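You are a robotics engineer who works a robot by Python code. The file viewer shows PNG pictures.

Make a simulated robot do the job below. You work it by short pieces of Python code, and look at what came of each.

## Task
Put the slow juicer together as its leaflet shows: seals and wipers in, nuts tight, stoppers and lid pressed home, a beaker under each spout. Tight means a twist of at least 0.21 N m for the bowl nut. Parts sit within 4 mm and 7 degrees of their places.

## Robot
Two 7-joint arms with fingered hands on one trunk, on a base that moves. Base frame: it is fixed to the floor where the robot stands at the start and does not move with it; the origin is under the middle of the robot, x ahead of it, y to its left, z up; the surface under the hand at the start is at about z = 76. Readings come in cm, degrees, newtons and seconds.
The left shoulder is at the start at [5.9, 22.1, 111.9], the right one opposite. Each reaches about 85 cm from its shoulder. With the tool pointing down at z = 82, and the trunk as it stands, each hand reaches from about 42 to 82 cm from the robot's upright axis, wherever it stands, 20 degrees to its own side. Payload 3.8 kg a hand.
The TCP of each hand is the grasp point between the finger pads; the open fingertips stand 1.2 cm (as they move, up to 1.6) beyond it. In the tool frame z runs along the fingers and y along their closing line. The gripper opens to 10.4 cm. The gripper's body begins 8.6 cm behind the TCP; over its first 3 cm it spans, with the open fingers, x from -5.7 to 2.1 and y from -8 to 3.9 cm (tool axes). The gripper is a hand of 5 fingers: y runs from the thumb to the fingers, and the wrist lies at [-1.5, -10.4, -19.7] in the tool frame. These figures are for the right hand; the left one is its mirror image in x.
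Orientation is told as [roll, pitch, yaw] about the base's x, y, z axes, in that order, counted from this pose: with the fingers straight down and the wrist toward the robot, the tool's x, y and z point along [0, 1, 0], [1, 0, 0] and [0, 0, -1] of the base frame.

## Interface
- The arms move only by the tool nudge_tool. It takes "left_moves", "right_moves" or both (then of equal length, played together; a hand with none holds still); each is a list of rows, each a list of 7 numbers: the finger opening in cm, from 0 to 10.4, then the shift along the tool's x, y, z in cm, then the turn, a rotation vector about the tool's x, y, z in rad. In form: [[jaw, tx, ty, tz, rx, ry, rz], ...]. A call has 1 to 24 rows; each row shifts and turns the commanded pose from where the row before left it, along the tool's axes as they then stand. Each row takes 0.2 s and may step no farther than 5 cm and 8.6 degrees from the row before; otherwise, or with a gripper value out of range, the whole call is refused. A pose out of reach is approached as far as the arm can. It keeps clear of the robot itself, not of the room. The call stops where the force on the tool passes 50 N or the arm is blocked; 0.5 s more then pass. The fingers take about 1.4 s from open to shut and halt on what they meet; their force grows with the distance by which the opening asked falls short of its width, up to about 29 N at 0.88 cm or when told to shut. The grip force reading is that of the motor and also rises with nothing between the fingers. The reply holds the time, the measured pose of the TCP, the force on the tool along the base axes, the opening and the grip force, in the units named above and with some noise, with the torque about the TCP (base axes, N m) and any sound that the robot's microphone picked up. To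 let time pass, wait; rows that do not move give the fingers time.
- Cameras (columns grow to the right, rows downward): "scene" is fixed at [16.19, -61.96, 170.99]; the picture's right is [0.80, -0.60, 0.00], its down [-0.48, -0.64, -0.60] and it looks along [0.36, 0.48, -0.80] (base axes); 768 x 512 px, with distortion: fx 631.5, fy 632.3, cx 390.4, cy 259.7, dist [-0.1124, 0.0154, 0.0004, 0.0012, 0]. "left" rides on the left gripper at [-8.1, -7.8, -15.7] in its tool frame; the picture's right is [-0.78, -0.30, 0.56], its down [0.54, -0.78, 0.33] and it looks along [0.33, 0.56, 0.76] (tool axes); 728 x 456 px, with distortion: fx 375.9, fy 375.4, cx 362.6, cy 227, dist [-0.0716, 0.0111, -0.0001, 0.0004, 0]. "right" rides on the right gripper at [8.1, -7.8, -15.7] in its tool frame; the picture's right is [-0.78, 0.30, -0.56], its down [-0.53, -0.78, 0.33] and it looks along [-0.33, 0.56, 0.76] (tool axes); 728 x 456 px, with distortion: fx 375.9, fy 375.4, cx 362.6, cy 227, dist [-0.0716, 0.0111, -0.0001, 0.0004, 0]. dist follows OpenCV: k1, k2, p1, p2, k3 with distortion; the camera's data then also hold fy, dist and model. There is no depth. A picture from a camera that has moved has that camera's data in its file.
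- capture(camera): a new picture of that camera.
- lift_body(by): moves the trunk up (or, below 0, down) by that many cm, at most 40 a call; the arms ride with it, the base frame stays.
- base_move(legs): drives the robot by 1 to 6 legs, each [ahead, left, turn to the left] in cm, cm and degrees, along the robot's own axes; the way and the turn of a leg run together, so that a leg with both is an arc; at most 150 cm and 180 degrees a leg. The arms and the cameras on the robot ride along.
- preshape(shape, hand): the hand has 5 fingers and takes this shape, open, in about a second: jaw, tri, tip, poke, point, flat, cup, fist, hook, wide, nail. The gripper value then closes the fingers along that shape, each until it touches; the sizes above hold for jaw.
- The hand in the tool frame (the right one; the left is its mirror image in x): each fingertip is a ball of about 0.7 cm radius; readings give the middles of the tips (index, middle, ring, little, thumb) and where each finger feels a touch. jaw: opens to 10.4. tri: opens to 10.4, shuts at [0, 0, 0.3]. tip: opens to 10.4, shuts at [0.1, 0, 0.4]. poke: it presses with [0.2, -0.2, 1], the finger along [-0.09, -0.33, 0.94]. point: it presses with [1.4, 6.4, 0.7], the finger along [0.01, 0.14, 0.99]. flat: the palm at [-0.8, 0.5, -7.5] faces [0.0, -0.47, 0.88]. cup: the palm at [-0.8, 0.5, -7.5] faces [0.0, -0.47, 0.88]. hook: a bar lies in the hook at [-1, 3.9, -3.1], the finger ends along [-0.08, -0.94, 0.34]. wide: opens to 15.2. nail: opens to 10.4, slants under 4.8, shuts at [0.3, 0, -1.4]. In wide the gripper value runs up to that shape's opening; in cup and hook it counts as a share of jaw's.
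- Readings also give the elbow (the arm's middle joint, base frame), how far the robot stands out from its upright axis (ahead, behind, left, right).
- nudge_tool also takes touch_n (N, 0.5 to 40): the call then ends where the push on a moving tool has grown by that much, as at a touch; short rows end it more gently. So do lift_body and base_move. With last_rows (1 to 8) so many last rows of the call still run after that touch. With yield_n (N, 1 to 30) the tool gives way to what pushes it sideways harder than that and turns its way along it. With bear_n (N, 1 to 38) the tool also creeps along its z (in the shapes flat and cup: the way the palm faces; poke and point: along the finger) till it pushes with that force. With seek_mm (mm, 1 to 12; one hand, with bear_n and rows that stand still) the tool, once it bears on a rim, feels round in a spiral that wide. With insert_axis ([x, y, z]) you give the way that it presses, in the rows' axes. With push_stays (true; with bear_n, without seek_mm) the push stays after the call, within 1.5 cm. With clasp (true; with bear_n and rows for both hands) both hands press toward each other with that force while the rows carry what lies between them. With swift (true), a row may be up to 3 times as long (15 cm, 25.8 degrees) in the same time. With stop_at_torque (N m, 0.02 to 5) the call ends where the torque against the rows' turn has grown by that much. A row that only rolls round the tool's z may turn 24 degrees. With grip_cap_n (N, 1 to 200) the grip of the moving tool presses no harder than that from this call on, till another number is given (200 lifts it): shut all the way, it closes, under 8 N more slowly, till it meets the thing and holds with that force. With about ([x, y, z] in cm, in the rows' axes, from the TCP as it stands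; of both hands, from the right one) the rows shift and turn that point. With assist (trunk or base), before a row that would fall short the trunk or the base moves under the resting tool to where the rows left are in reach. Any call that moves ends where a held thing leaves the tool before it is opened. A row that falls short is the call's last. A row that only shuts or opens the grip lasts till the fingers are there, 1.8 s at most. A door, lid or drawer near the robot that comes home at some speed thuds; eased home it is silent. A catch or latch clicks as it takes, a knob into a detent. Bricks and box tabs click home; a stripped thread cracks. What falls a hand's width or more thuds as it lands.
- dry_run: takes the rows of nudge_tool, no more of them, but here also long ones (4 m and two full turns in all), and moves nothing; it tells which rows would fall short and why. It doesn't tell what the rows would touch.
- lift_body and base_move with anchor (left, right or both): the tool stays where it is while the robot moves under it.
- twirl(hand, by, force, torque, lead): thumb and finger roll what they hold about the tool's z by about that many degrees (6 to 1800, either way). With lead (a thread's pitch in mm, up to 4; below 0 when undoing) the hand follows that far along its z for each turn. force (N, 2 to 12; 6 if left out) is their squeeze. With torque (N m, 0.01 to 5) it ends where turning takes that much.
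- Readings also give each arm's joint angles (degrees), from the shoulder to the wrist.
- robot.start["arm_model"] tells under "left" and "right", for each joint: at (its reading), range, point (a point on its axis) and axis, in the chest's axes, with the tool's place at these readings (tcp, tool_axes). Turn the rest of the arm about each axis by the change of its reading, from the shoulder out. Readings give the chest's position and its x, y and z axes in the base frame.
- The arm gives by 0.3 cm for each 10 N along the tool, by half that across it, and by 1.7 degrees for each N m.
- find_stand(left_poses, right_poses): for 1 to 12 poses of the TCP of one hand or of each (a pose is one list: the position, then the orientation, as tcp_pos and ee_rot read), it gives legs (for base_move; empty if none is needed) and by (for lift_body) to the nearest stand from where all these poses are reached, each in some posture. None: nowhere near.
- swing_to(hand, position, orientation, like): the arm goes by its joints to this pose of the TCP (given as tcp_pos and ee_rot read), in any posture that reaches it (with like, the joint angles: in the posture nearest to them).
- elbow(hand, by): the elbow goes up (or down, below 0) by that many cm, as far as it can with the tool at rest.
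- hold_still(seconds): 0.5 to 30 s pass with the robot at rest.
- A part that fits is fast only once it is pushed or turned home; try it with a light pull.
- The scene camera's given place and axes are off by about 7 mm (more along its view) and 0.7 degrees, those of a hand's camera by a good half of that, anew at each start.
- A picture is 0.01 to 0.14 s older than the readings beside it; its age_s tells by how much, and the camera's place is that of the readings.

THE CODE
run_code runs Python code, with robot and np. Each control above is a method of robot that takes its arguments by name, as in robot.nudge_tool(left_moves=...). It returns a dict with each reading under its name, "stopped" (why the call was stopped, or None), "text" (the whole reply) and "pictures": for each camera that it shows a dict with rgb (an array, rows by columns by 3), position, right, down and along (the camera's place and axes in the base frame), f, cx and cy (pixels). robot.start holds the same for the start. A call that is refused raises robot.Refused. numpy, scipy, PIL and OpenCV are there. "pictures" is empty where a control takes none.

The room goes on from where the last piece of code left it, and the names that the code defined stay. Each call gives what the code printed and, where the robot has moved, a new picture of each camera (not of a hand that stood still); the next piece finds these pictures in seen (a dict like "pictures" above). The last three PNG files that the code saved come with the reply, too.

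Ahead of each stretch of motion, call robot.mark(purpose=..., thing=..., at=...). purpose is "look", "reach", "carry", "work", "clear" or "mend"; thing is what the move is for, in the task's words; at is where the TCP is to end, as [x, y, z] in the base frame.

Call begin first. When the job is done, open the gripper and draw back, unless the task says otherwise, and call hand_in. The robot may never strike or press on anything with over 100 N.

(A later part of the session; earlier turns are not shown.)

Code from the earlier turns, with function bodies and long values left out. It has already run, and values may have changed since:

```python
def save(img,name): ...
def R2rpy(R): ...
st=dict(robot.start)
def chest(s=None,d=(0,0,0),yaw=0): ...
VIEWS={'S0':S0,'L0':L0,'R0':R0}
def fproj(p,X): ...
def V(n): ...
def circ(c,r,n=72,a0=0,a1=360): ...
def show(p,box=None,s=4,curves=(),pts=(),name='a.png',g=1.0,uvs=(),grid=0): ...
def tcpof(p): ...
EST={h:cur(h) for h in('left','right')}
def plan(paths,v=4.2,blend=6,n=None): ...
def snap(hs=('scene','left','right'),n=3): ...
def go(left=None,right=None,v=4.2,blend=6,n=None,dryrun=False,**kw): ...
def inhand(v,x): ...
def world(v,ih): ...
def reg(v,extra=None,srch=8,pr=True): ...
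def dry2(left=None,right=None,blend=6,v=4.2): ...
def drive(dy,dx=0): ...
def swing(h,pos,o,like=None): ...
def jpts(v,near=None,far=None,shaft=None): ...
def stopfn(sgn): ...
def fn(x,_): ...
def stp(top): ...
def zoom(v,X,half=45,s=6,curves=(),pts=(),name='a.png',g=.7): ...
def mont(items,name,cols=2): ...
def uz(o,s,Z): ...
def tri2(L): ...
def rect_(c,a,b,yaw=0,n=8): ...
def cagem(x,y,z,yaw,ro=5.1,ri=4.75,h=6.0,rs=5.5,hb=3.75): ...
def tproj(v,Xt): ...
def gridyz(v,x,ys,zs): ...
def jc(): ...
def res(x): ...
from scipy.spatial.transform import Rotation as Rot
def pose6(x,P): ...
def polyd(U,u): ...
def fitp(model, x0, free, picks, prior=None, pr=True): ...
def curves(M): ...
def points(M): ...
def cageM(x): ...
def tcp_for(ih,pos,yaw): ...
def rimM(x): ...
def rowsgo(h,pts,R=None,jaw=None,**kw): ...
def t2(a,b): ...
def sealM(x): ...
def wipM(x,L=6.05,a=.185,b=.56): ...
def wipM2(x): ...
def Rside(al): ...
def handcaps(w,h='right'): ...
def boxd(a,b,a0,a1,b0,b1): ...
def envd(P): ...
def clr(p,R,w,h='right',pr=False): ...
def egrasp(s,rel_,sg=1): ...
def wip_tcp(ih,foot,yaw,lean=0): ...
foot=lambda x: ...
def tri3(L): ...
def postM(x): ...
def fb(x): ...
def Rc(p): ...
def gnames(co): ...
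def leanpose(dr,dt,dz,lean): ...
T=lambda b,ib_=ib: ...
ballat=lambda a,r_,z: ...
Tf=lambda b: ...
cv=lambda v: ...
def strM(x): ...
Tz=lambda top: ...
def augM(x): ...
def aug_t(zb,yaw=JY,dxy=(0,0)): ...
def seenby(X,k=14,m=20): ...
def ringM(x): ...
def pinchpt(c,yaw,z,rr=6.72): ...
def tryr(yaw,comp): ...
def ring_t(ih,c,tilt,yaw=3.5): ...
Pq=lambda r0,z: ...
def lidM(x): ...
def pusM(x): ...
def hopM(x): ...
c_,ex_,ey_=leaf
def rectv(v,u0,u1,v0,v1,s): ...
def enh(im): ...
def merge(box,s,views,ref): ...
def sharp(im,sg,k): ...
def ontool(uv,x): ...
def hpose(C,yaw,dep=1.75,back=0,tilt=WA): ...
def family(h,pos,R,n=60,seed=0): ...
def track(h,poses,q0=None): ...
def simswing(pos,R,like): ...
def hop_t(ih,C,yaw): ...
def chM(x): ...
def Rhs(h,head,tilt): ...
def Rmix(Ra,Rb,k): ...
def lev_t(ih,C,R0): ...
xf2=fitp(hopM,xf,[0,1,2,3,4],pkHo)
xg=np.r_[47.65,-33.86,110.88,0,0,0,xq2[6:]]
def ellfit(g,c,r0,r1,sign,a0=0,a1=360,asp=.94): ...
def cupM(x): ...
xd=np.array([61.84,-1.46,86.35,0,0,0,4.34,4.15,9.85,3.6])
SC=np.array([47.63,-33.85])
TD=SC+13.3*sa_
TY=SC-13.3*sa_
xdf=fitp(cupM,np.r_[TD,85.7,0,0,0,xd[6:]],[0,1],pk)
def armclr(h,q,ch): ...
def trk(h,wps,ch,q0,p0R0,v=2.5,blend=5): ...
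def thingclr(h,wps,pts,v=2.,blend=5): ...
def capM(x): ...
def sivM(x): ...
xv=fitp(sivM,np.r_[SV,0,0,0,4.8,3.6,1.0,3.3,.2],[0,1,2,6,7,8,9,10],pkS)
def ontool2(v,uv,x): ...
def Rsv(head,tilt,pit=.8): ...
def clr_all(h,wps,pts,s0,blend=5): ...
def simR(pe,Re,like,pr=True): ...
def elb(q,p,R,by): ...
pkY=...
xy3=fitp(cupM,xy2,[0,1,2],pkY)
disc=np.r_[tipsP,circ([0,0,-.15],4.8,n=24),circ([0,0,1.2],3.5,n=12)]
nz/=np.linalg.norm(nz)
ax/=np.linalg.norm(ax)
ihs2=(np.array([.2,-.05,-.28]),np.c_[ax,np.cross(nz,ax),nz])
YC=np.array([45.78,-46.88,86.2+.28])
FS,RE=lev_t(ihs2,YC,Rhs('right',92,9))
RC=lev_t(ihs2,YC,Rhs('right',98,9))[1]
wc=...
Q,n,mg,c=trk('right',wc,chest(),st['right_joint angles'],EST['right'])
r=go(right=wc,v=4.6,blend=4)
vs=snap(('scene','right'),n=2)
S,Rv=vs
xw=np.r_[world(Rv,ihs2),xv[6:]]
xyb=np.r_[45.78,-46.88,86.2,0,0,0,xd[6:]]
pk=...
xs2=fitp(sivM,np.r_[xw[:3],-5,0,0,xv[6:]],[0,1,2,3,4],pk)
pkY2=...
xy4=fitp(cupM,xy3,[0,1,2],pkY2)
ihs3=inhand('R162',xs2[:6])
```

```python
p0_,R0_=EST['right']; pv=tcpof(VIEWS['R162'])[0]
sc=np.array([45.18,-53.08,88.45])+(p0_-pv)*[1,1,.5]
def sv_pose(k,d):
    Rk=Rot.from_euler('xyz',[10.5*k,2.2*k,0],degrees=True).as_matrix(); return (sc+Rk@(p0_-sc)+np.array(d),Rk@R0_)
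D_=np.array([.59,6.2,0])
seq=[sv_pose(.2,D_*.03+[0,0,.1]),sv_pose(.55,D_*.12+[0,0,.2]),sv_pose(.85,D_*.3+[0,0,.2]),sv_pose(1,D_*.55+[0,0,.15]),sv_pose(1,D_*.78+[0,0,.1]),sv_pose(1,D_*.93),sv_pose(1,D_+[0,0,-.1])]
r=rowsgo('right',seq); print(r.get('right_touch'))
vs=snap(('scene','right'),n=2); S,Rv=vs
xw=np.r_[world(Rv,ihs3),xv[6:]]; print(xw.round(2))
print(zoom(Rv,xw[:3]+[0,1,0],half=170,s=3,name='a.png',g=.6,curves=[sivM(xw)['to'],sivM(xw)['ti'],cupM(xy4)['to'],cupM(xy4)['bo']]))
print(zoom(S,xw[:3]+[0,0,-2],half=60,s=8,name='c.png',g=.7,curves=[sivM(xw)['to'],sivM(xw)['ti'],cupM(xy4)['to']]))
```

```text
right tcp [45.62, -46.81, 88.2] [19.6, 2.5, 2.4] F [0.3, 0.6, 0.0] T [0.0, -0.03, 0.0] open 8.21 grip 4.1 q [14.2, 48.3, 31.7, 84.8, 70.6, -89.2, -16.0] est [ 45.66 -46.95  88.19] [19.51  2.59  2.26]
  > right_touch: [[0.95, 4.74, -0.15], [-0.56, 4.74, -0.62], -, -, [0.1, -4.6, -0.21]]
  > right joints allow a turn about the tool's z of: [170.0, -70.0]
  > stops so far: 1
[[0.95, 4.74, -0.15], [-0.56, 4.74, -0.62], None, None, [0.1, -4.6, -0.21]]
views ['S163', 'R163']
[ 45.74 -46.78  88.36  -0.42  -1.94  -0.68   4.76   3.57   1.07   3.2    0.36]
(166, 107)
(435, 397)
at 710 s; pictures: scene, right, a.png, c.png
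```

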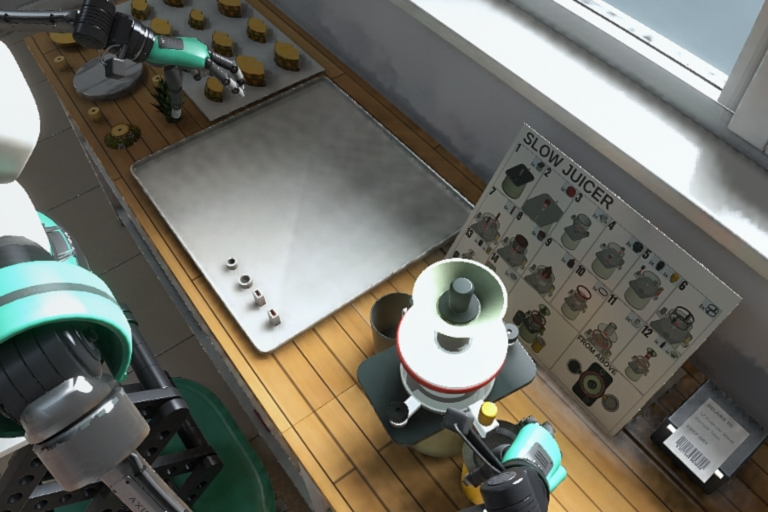

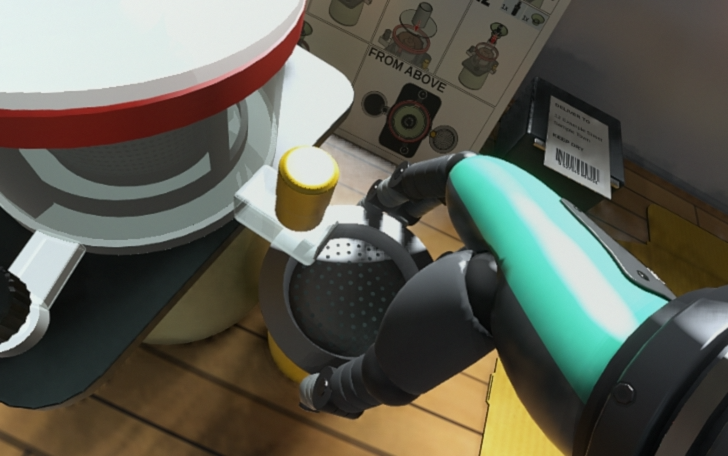

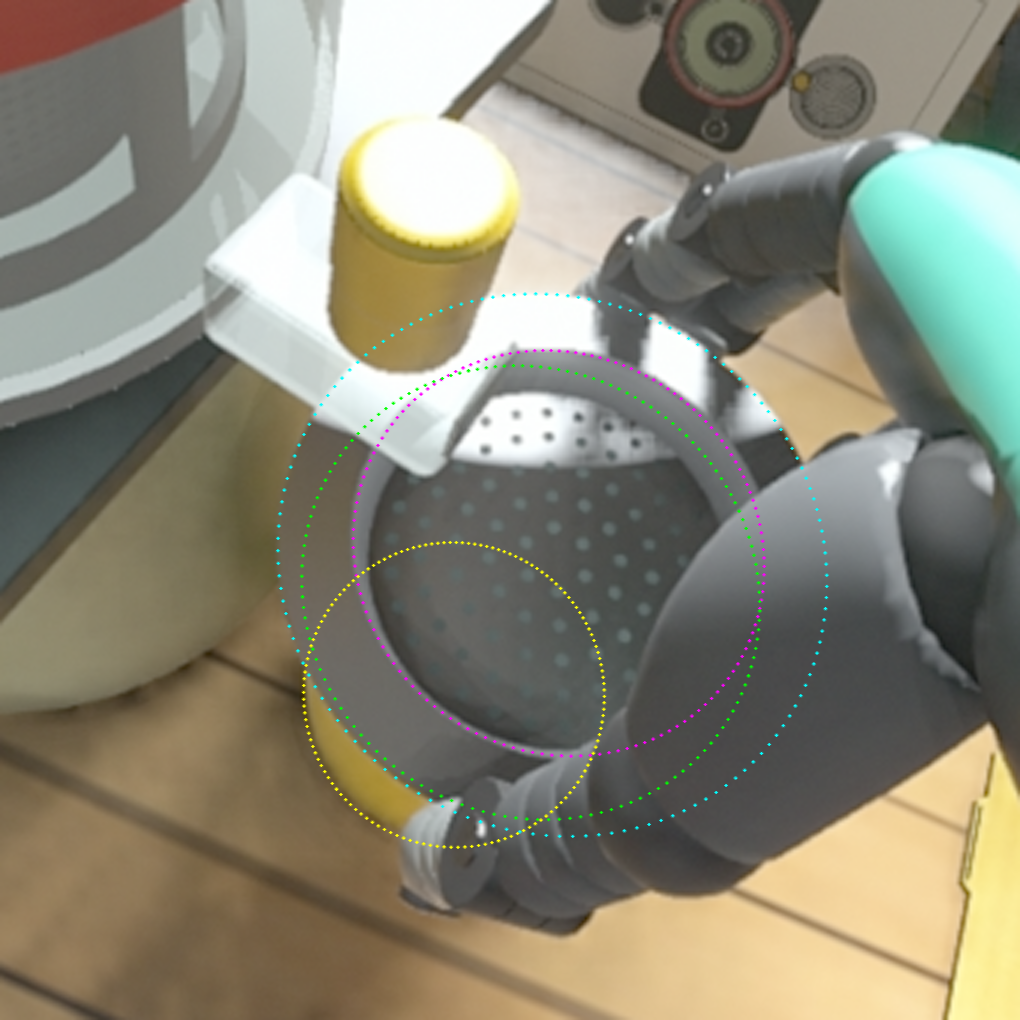

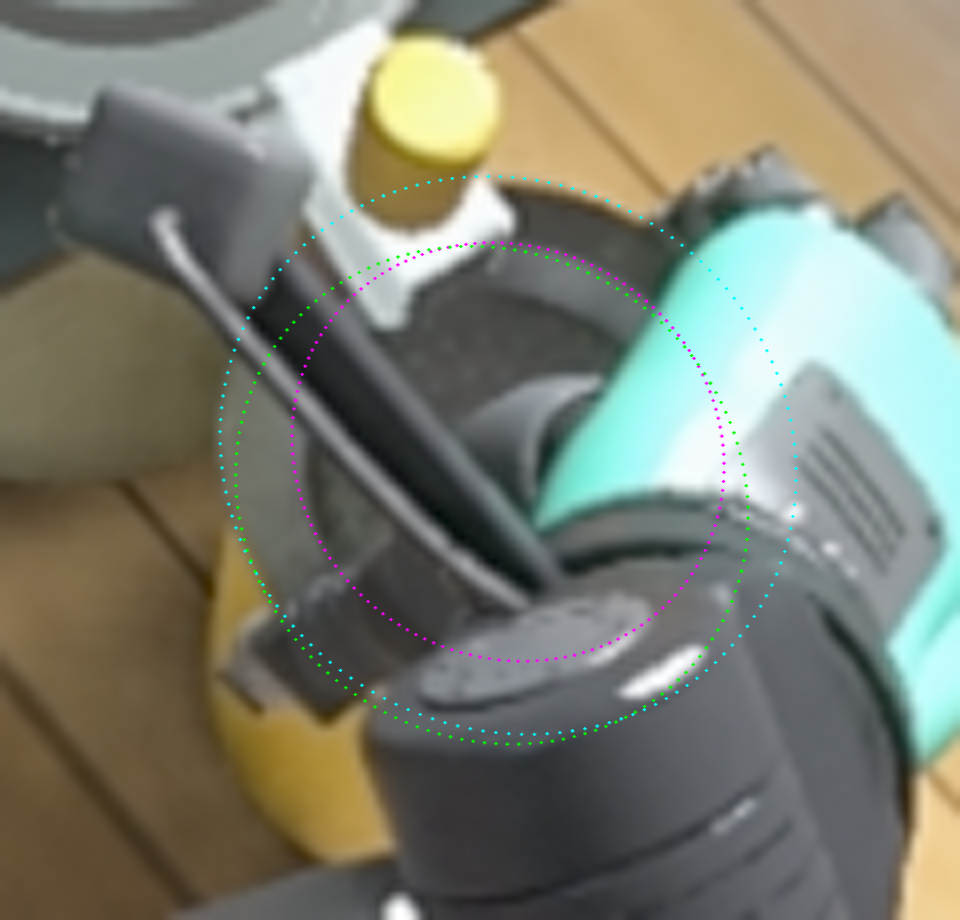

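```python
p0_,R0_=EST['right']; p1=p0_+[.05,0,0]
r=rowsgo('right',[p1+[0,0,-d] for d in (.4,.8,1.15,1.4,1.6,1.75,1.9)],touch_n=1.5); print(p0_[2]-EST['right'][0][2],r.get('right_touch'))
vs=snap(('scene','right'),n=2); S,Rv=vs
xw=np.r_[world(Rv,ihs3),xv[6:]]; print(xw.round(2))
xt=np.r_[xy4[:2],86.6,0,0,0,xv[6:]]
print(zoom(Rv,xw[:3]+[0,1,0],half=170,s=3,name='a.png',g=.6,curves=[sivM(xt)['to'],sivM(xt)['ti'],cupM(xy4)['bo']]))
print(zoom(S,xw[:3]+[0,0,-2],half=60,s=8,name='c.png',g=.7,curves=[sivM(xt)['to'],sivM(xt)['ti'],cupM(xy4)['bo']]))
```

```text
right tcp [45.83, -46.94, 87.46] [19.6, 2.4, 2.6] F [0.6, 0.5, 0.6] T [-0.06, -0.05, -0.01] open 8.2 grip 4.4 q [14.2, 47.9, 31.3, 84.1, 70.4, -88.4, -16.8] est [ 45.83 -46.96  87.39] [19.6   2.43  2.39]
  > right_touch: [[0.91, 4.78, -0.17], [-1.01, 4.66, 0.34], -, -, [0.11, -4.61, -0.26]]
  > right joints allow a turn about the tool's z of: [160.0, -70.0]
  > stops so far: 1
  > stopped in row 4 (right hand): the force on the tool changed by as much as was asked; the commanded pose now lies on the row's line, as far along as the tool got
0.7986068556946151 [[0.91, 4.78, -0.17], [-1.01, 4.66, 0.34], None, None, [0.11, -4.61, -0.26]]
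views ['S164', 'R164']
[ 45.91 -46.85  87.62  -0.43  -1.98  -0.84   4.76   3.57   1.07   3.2    0.36]
(166, 107)
(436, 399)
at 712 s; pictures: scene, right, a.png, c.png
```

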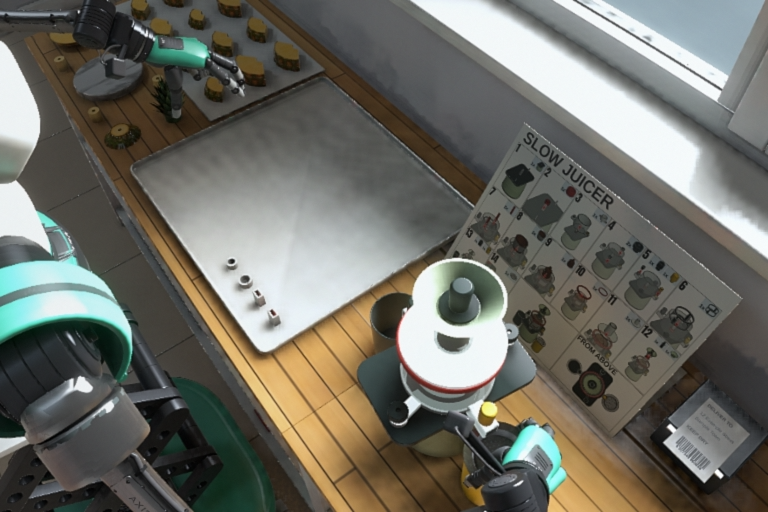

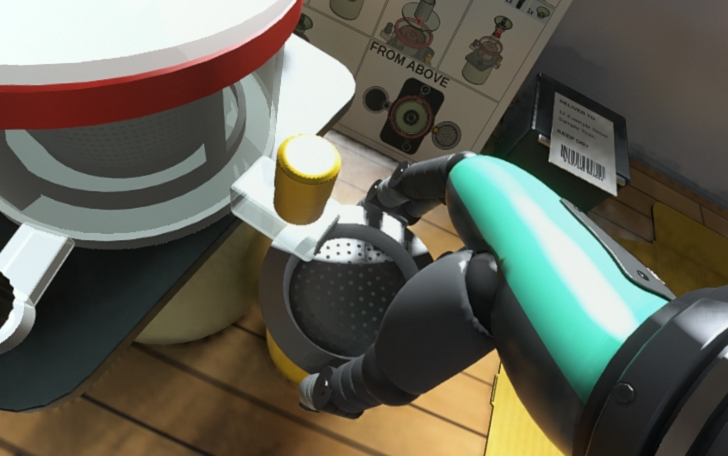

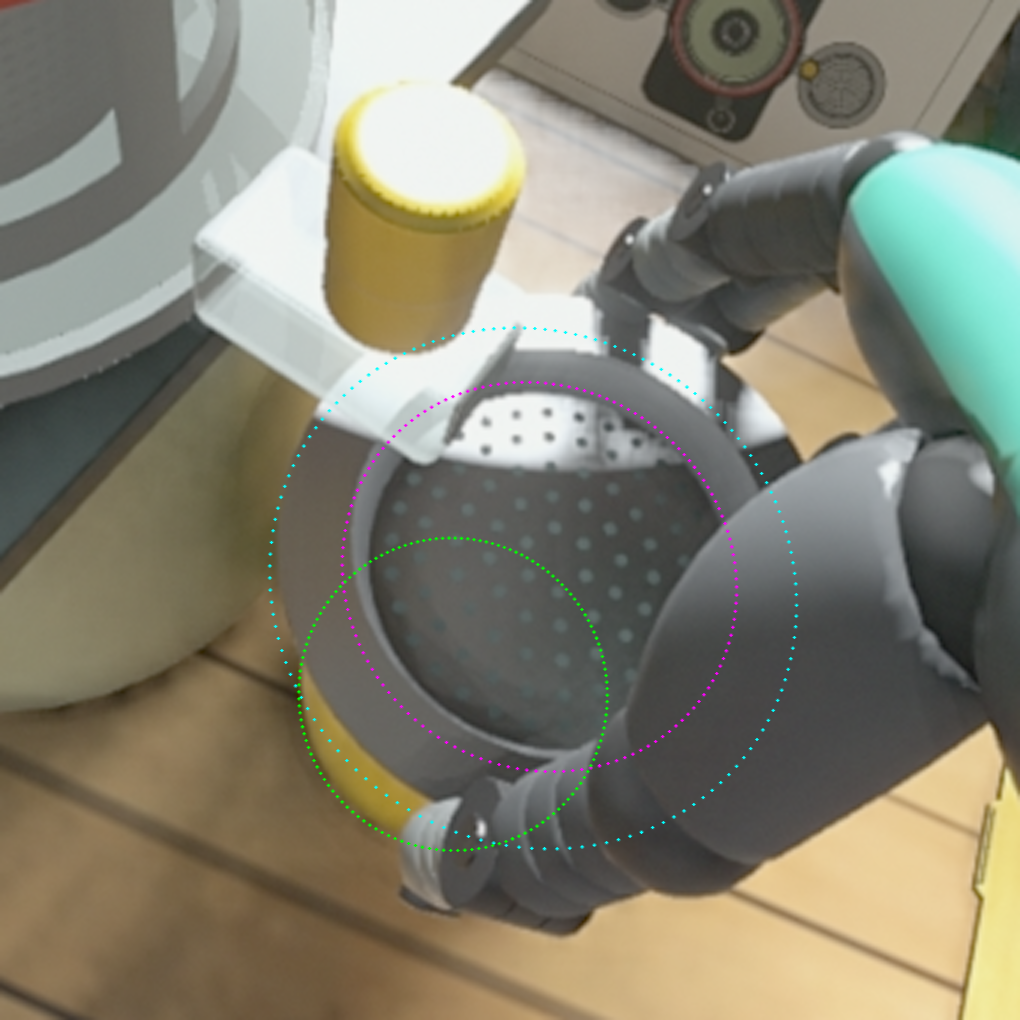

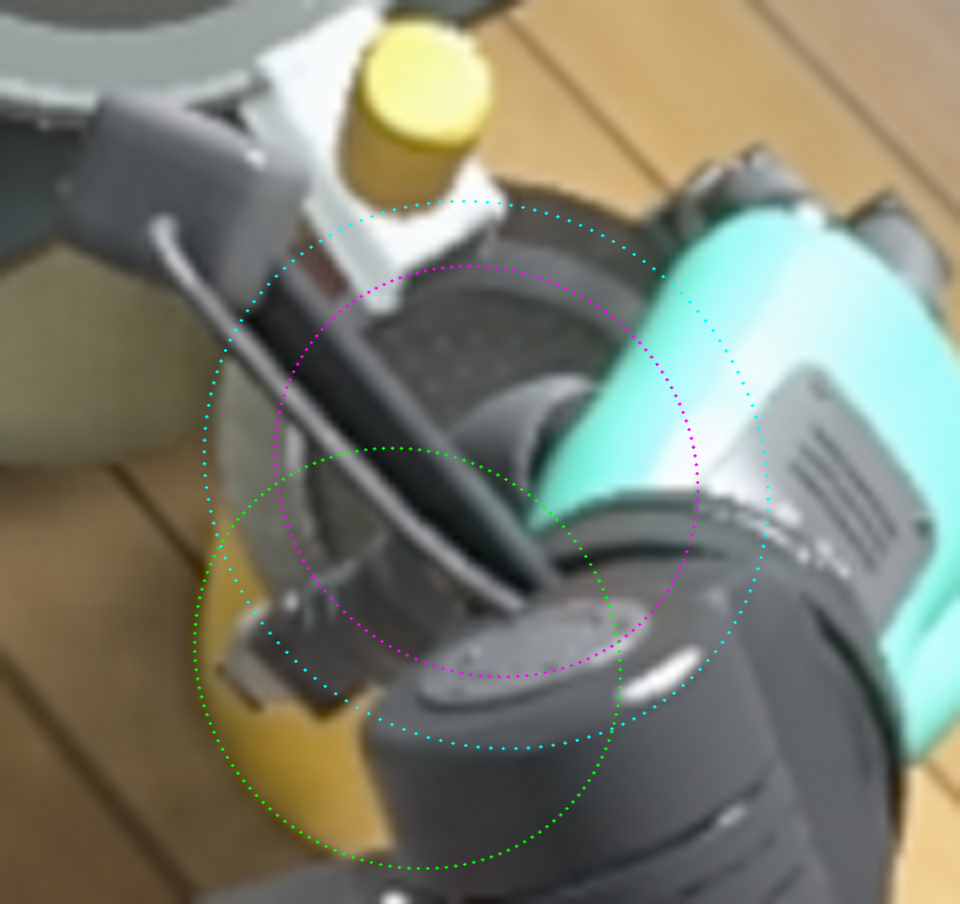

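```python
p0_,R0_=EST['right']
robot.mark(purpose='clear',thing='sieve',at=[float(v) for v in p0_+[-.5,-6,5]])
r=rowsgo('right',[(p0_+[-.05,0,.05],R0_,10.4)],grip_cap_n=200); print(r.get('right_touch'),r['right_fingertips'],r.get('heard'))
vs=snap(('scene','right'),n=2); S,Rv=vs
print(zoom(Rv,xt[:3]+[0,1,1],half=170,s=3,name='a.png',g=.6,curves=[sivM(xt)['to'],sivM(xt)['ti'],cupM(xy4)['bo']]))
print(zoom(S,xt[:3]+[0,0,-2],half=60,s=8,name='c.png',g=.7,curves=[sivM(xt)['to'],sivM(xt)['ti'],cupM(xy4)['bo']]))
```

```text
right tcp [45.62, -47.01, 87.38] [19.6, 2.4, 2.6] F [-0.1, -1.1, -0.4] T [0.01, 0.01, -0.03] open 10.34 grip 0.1 q [14.0, 47.9, 31.5, 84.2, 70.4, -88.6, -16.8] est [ 45.74 -46.96  87.42] [19.59  2.44  2.43]
  > right joints allow a turn about the tool's z of: [170.0, -70.0]
  > stops so far: 1
None [[0.87, 5.9, 0.31], [-0.91, 5.98, 0.4], [-2.54, -0.77, -5.63], [-3.59, -0.91, -6.19], [-0.06, -6.05, 0.09]] None
views ['S165', 'R165']
(165, 108)
(434, 401)
at 714 s; pictures: scene, right, a.png, c.png
```

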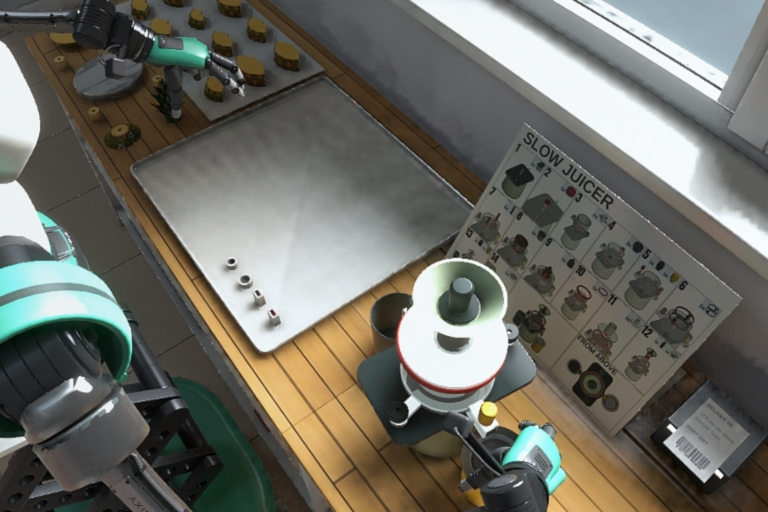

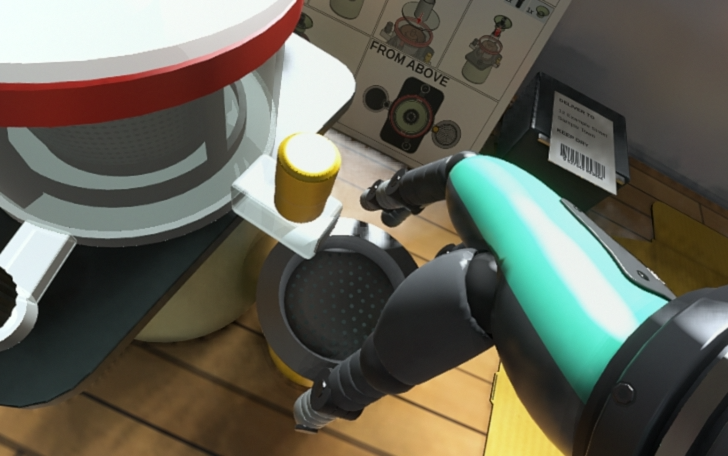

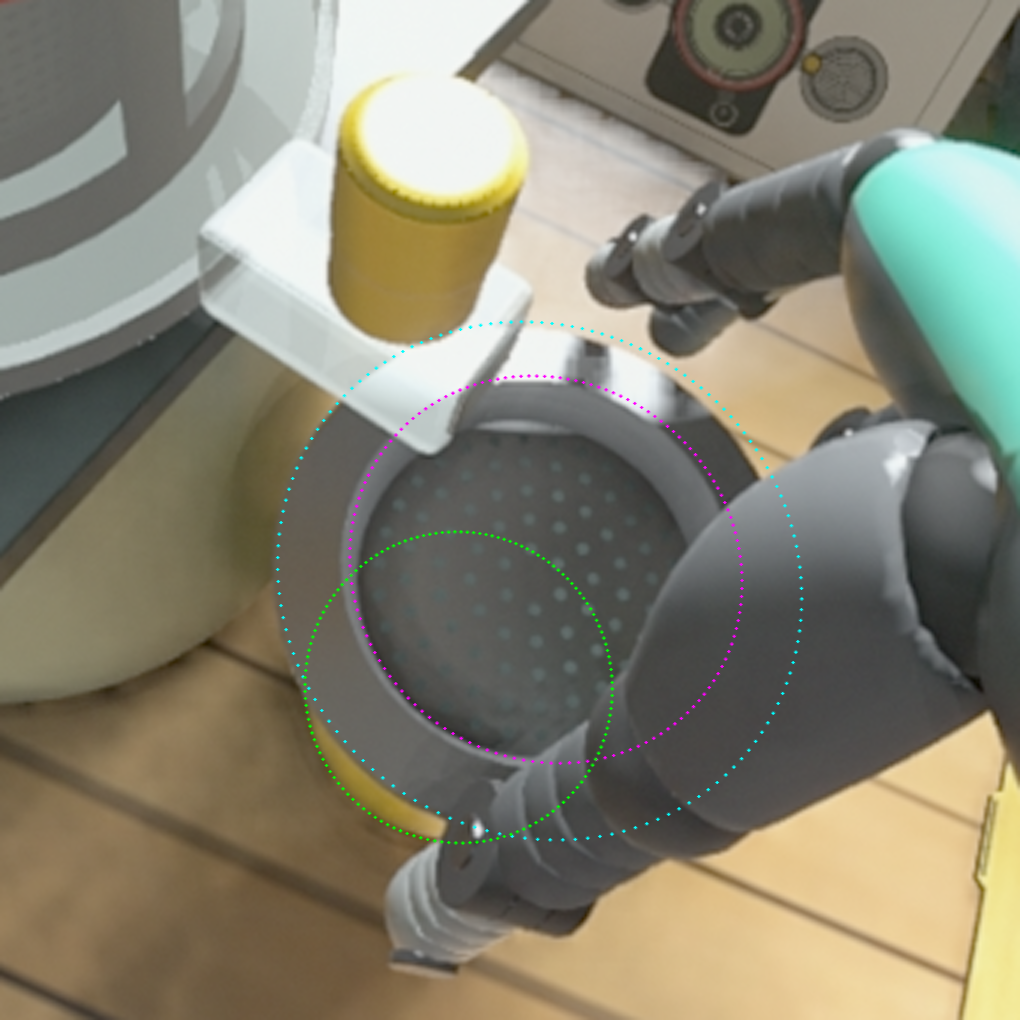

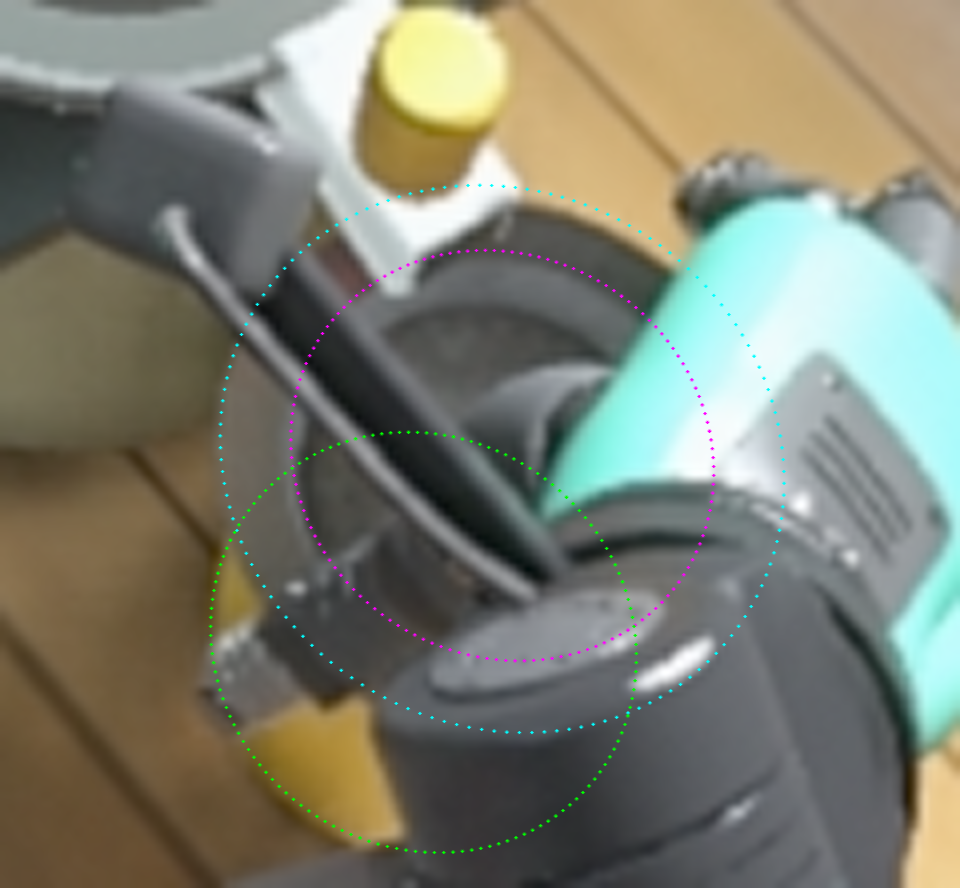

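```python
p0_,R0_=EST['right']
wz=[(p0_-R0_[:,2]*3.5+[0,-.8,0],R0_,10.4),(np.array([44,-57,95.]),R0_,10.4),(np.array([42,-61,98.]),Rhs('right',92,25),10.4)]
dry2(right=wz,v=3,blend=2)
robot.mark(purpose='clear',thing='sieve',at=[42.,-61.,98.])
go(right=wz,v=3,blend=2)
vs=snap(n=4); S,L,Rv=vs
reg(Rv)
print(zoom(Rv,xt[:3]+[0,1,0],half=110,s=4.5,name='a.png',g=.6))
print(zoom(S,xt[:3]+[0,0,-2],half=60,s=8,name='c.png',g=.7))
```

```text
8 ['every row is in reach']
right tcp [41.75, -61.12, 98.0] [25.3, 0.3, 1.9] F [0.1, -1.0, -0.3] T [0.0, -0.01, 0.0] open 10.34 grip 0.0 q [52.0, 68.4, 12.9, 38.4, 76.5, -99.9, -37.0] est [ 41.93 -61.05  98.01] [25.09  0.09  1.95]
  > right joints allow a turn about the tool's z of: [110.0, 0.0]
  > stops so far: 1
views ['S166', 'L166', 'R166']
R166 n 16 med 0.14 [ 0.01  0.06  0.05 -0.09  0.05  0.07]
(70, 123)
(434, 401)
at 716 s; pictures: scene, right, a.png, c.png
```

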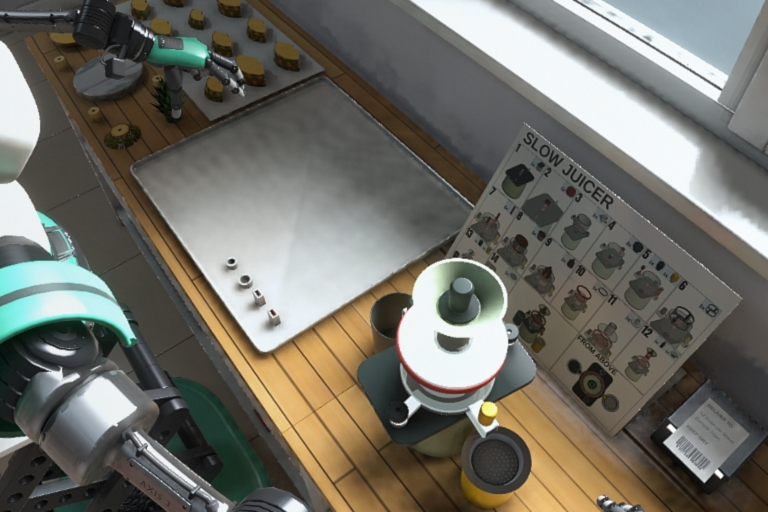

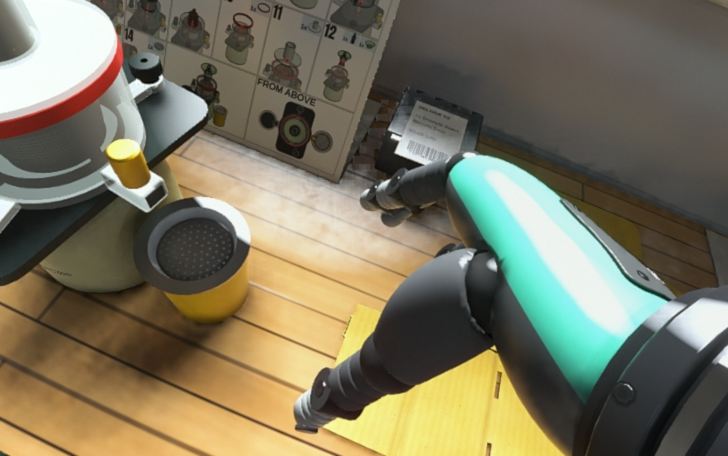

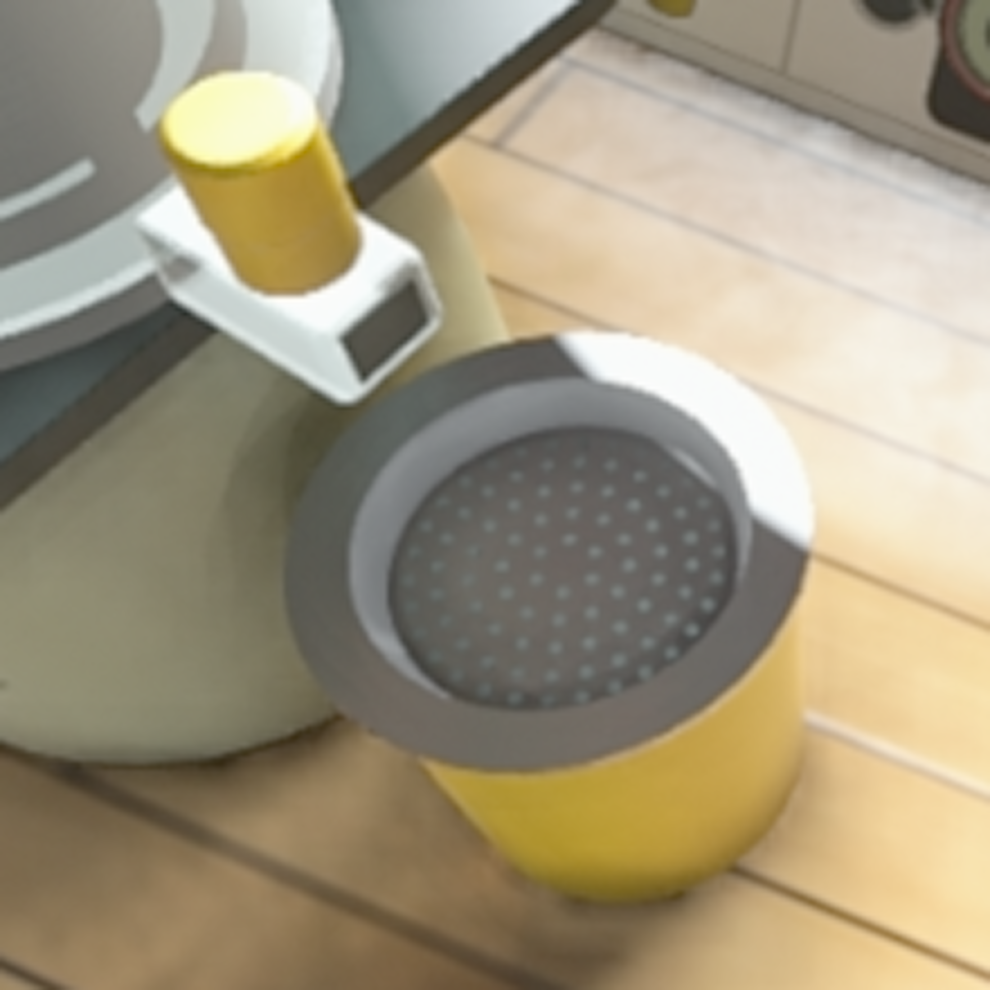

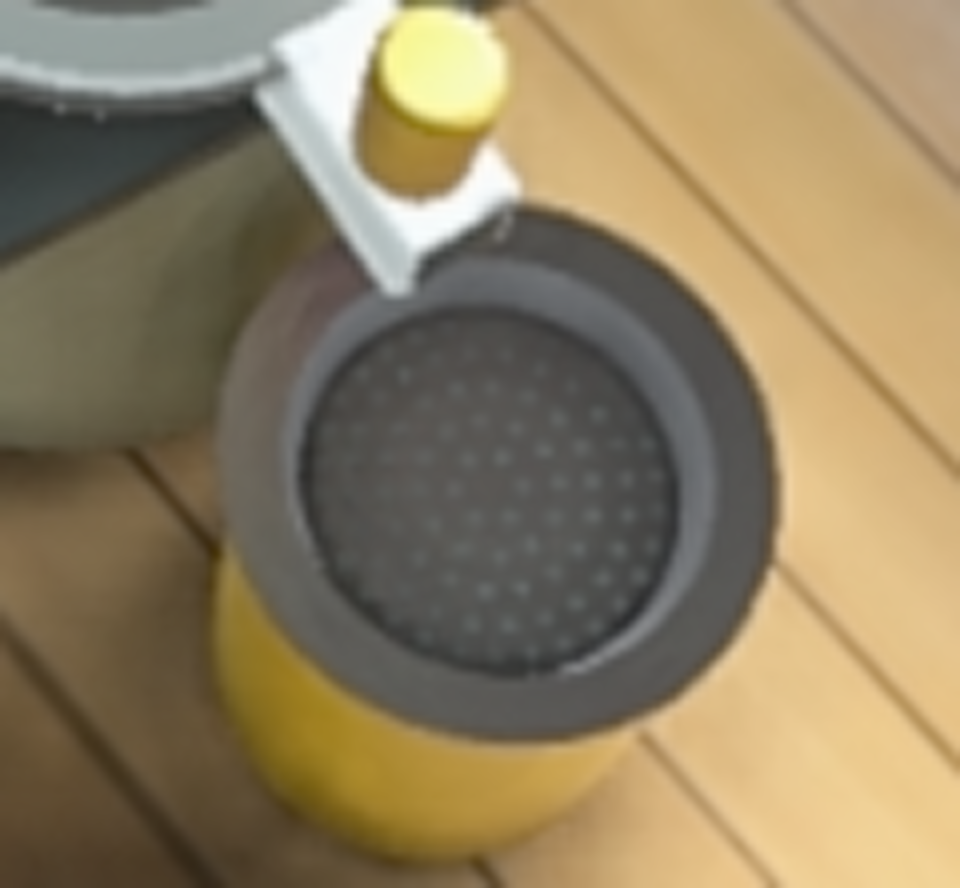

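```python
pk=[('R166',(70,123),4.5,dict(to=[(286,585),(310,490),(380,400),(480,350),(590,332),(700,355),(780,425),(814,520),(790,620),(720,700),(620,755),(510,772),(400,747),(320,680)],ti=[(349,570),(380,480),(460,408),(580,378),(680,410),(745,500),(700,640),(620,695),(520,712),(420,685)])),
 ('S166',(434,401),8,dict(to=[(217,450),(235,355),(290,265),(560,210),(670,265),(750,365),(779,490),(755,610),(680,700),(540,743),(420,727),(320,670),(245,570)],ti=[(284,460),(320,340),(480,257),(600,285),(690,380),(716,490),(680,605),(520,678),(400,645),(315,565)]))]
xsf=fitp(sivM,xt,[0,1,2,3,4,6,7],pk)
pkb=[('R166',(70,123),4.5,dict(bo=[(520,865),(570,895),(630,903),(700,885),(765,830),(803,750)])),('S166',(434,401),8,dict(bo=[(214,630),(230,720),(280,800),(350,848),(440,864),(530,840),(595,790)]))]
xbf=fitp(cupM,xy4,[0,1,9],pkb,prior={9:(3.92,.05)})
xbf2=fitp(cupM,xy4,[0,1,2,9],pkb+[pkY[0],pkY2[0]],prior={9:(3.92,.05)})
print('sieve-beaker',(xsf[:2]-xbf2[:2]).round(2),'sieve-target',(xsf[:2]-TY).round(2),'beaker-target',(xbf2[:2]-TY).round(2),(xbf[:2]-TY).round(2))
cvs=[hopM(xf2)['to'],pusM(xg)['kt'],cupM(np.r_[xdf[:2],86.2,xdf[3:]])['to'],circ([47.6,-33.85,99.2],7.02)]
show(V('S166'),box=(340,245,560,512),s=4,curves=cvs,name='a.png',g=1.1)
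reg('R157'); 
zoom('R157',[49.4,-22,86],half=70,s=7,name='b.png',g=.6,curves=[cupM(np.r_[TD,86.2,xdf[3:]])['to'],cupM(np.r_[TD,86.2,xdf[3:]])['bo']])
show(V('R166'),box=(0,0,240,240),s=4,name='c.png',g=.9)
```

```text
fit [ 45.79 -46.8   85.9    0.14  -0.56   0.     4.82   3.67   1.07   3.2    0.36] rms 0.43 max 1.25
fit [ 45.56 -47.03  86.32   0.     0.     0.     4.34   4.15   9.85   3.86] rms 0.44 max 1.2
fit [ 45.76 -46.81  86.33   0.     0.     0.     4.34   4.15   9.85   4.07] rms 0.91 max 2.49
sieve-beaker [0.03 0.01] sieve-target [0.02 0.22] beaker-target [-0.02  0.21] [-0.22 -0.01]
R157 n 35 med 0.12 [-0.03  0.04  0.05  0.   -0.03 -0.02]
at 716 s; pictures: a.png, b.png, c.png
```

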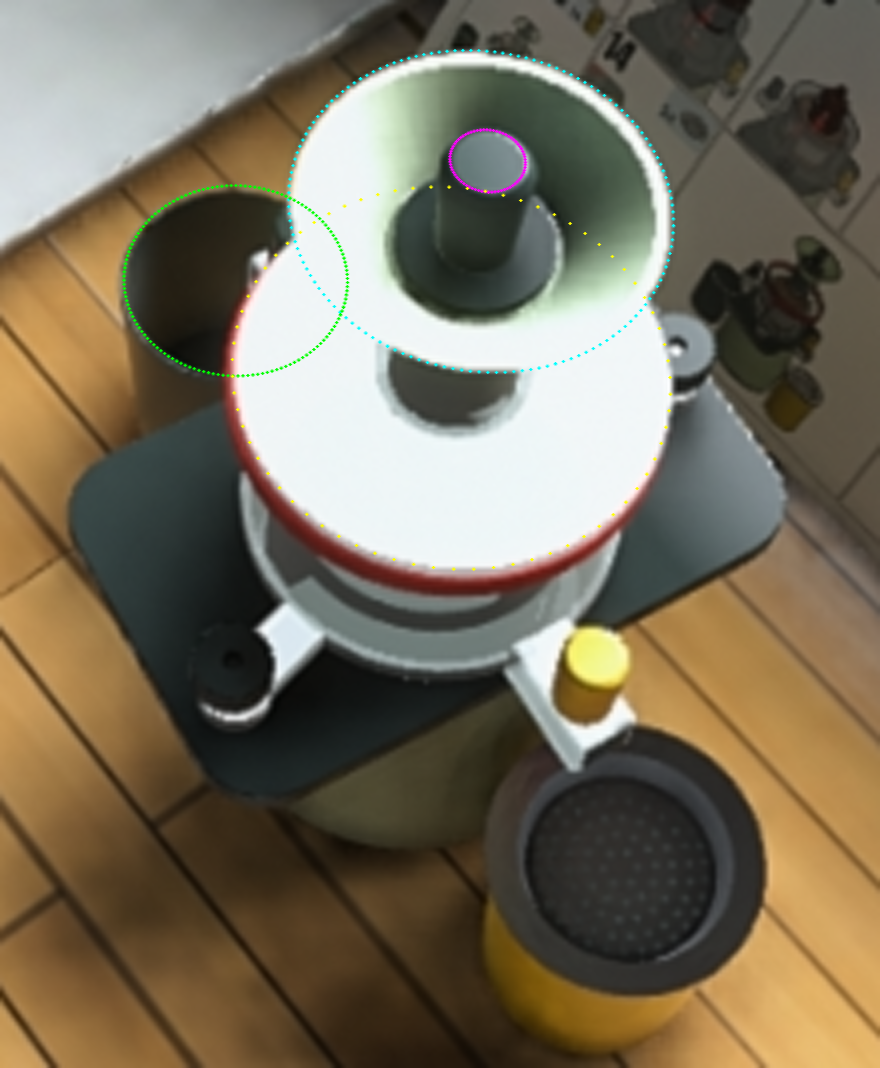

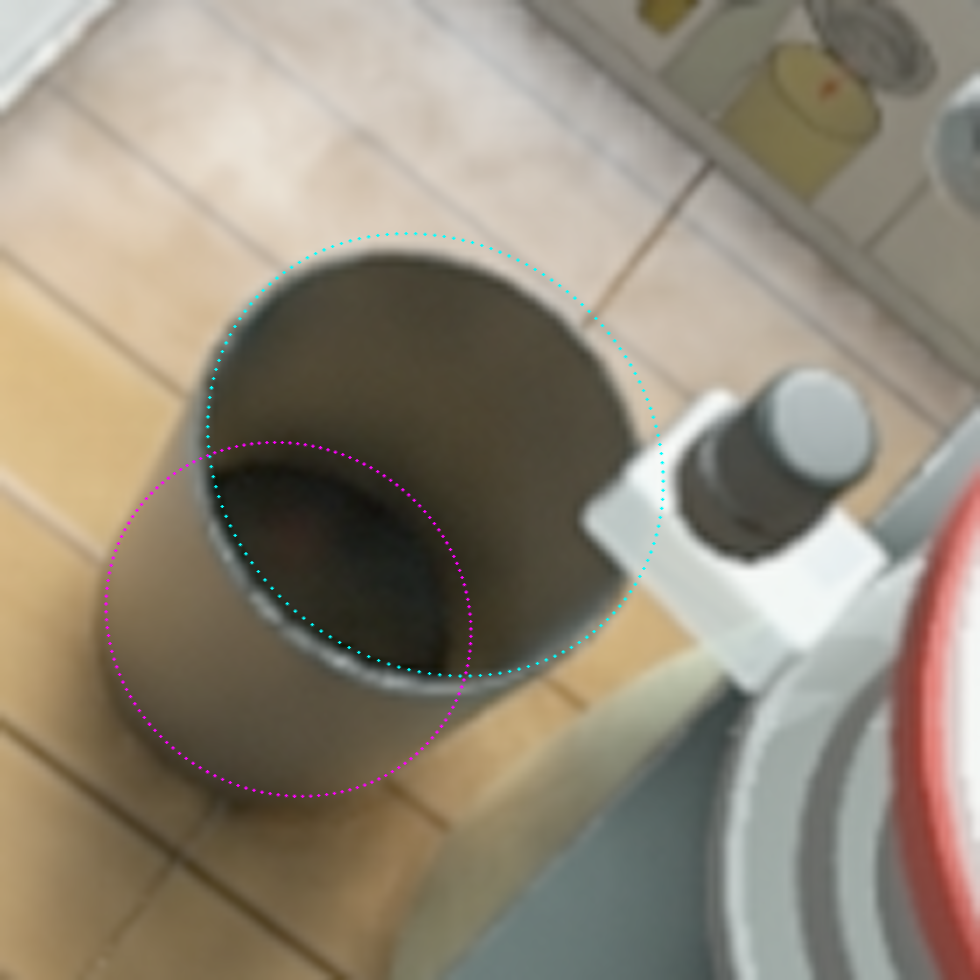

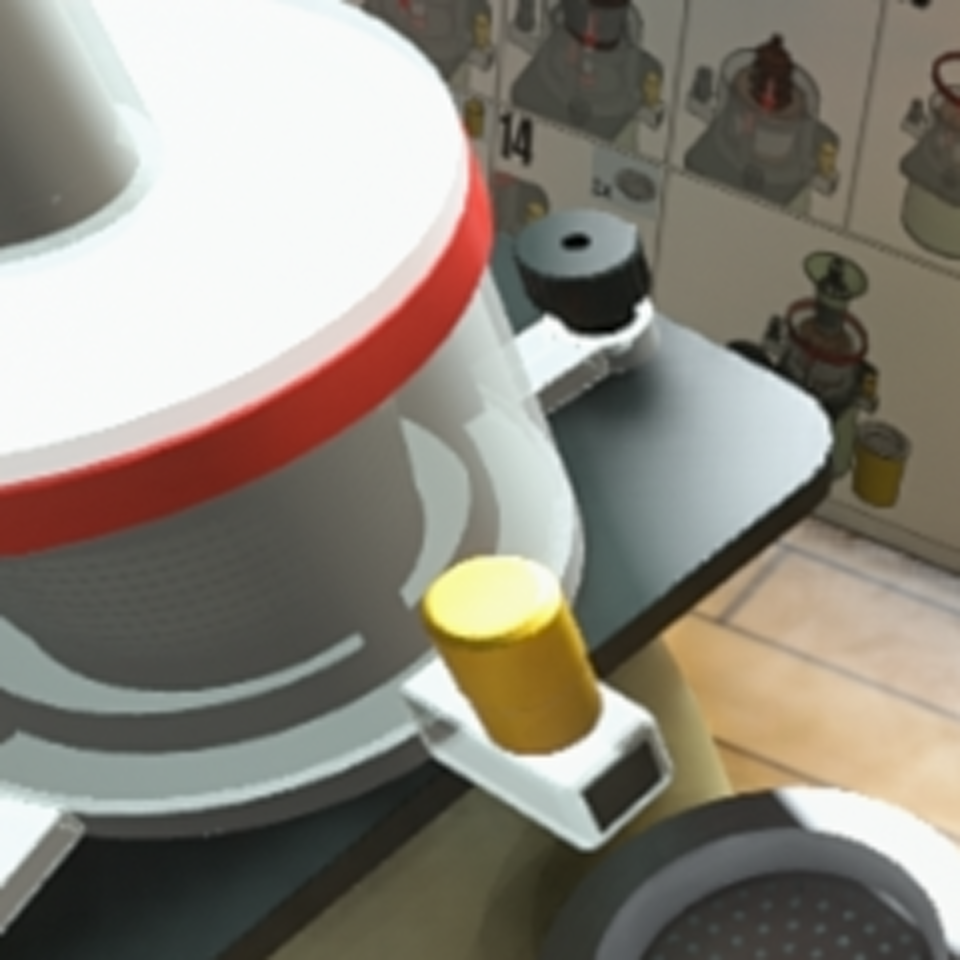

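```python
pkD=[('L148',(261,164),4,dict(to=[(133,408),(200,318),(330,230),(440,205),(545,213),(750,360),(785,450),(793,540),(770,650),(720,745),(650,815),(590,848)])),
 ('R157',zoom('R157',[49.4,-22,86],half=70,s=7,name=None),7,dict(to=[(195,450),(215,350),(290,268),(400,245),(500,268),(590,335),(637,430),(215,540),(270,620),(350,675),(450,697),(540,675),(610,620)])),
 ('S166',(340,245),4,dict(to=[(123,285),(140,230),(185,197),(240,187),(280,198),(135,325),(170,360),(220,377)]))]
xD=fitp(cupM,np.r_[xdf[:2],86.,xdf[3:]],[0,1,2,6],pkD); print('dark off',(xD[:2]-TD).round(2),'from shaft',np.linalg.norm(xD[:2]-SC).round(2))
pkYY=[pkY[0],pkY[1],pkY2[0]]
xY=fitp(cupM,xy4,[0,1,2,6],pkYY); print('yellow off',(xY[:2]-TY).round(2),np.linalg.norm(xY[:2]-SC).round(2))
xY=fitp(cupM,np.r_[xy4[:2],xD[2:]],[0,1],pkYY); print('yellow off, z as dark',(xY[:2]-TY).round(2),np.linalg.norm(xY[:2]-SC).round(2))
pk5=[('R165',(165,108),3,dict(to=[(273,580),(290,480),(340,402),(540,327),(620,345),(700,400),(760,480),(295,680),(350,765),(440,822)],ti=[(341,560),(370,460),(540,381),(630,405),(700,470),(360,650),(430,735),(510,768)]))]
xS=fitp(sivM,xsf,[0,1,2,3,4,6,7],pk+pk5); print('sieve off',(xS[:2]-TY).round(2),'to beaker',(xS[:2]-xY[:2]).round(2))
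```

```text
fit [ 49.23 -20.65  85.86   0.     0.     0.     4.35   4.15   9.85   3.95] rms 0.53 max 0.95
dark off [-0.25  0.03] from shaft 13.29
fit [ 45.89 -46.8   86.02   0.     0.     0.     4.41   4.15   9.85   3.95] rms 1.23 max 4.23
yellow off [0.12 0.22] 13.06
fit [ 45.91 -46.76  85.86   0.     0.     0.     4.35   4.15   9.85   3.95] rms 1.63 max 3.99
yellow off, z as dark [0.13 0.26] 13.02
fit [ 45.86 -46.75  85.83  -0.26  -1.7    0.     4.85   3.69   1.07   3.2    0.36] rms 0.65 max 1.89
sieve off [0.08 0.27] to beaker [-0.05  0.01]
at 716 s; pictures: none, as the robot has not moved
```

```python
X_=c_+18.5*ex_+15.5*ey_
vv=['R166','R165','R164','R163','R162','R153','R152','R24','L143']
for v in vv:
    q=V(v); print(v,np.linalg.norm(X_-q['position']).round(1),fproj(q,X_[None])[0].round(0))
imA=merge((12,25.5,11,20),90,vv,'R166'); save(enh(imA),'a.png')
imB=merge((12,25.5,11,20),90,['R162'],'R162'); save(enh(imB),'b.png')
imC=merge((12,25.5,11,20),90,['R163','R164','R165'],'R163'); save(enh(imC),'c.png')
```

```text
R166 51.8 [296. 132.]
R165 39.2 [412. 120.]
R164 39.1 [411. 121.]
R163 39.7 [410. 125.]
R162 40.1 [343.  87.]
R153 37.4 [383.  97.]
R152 37.5 [384.  95.]
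R24 36.4 [340. 208.]
L143 64.9 [424. 260.]
['R166', 'R162', 'L143']
['R162']
['R163', 'R164']
at 716 s; pictures: a.png, b.png, c.png
```

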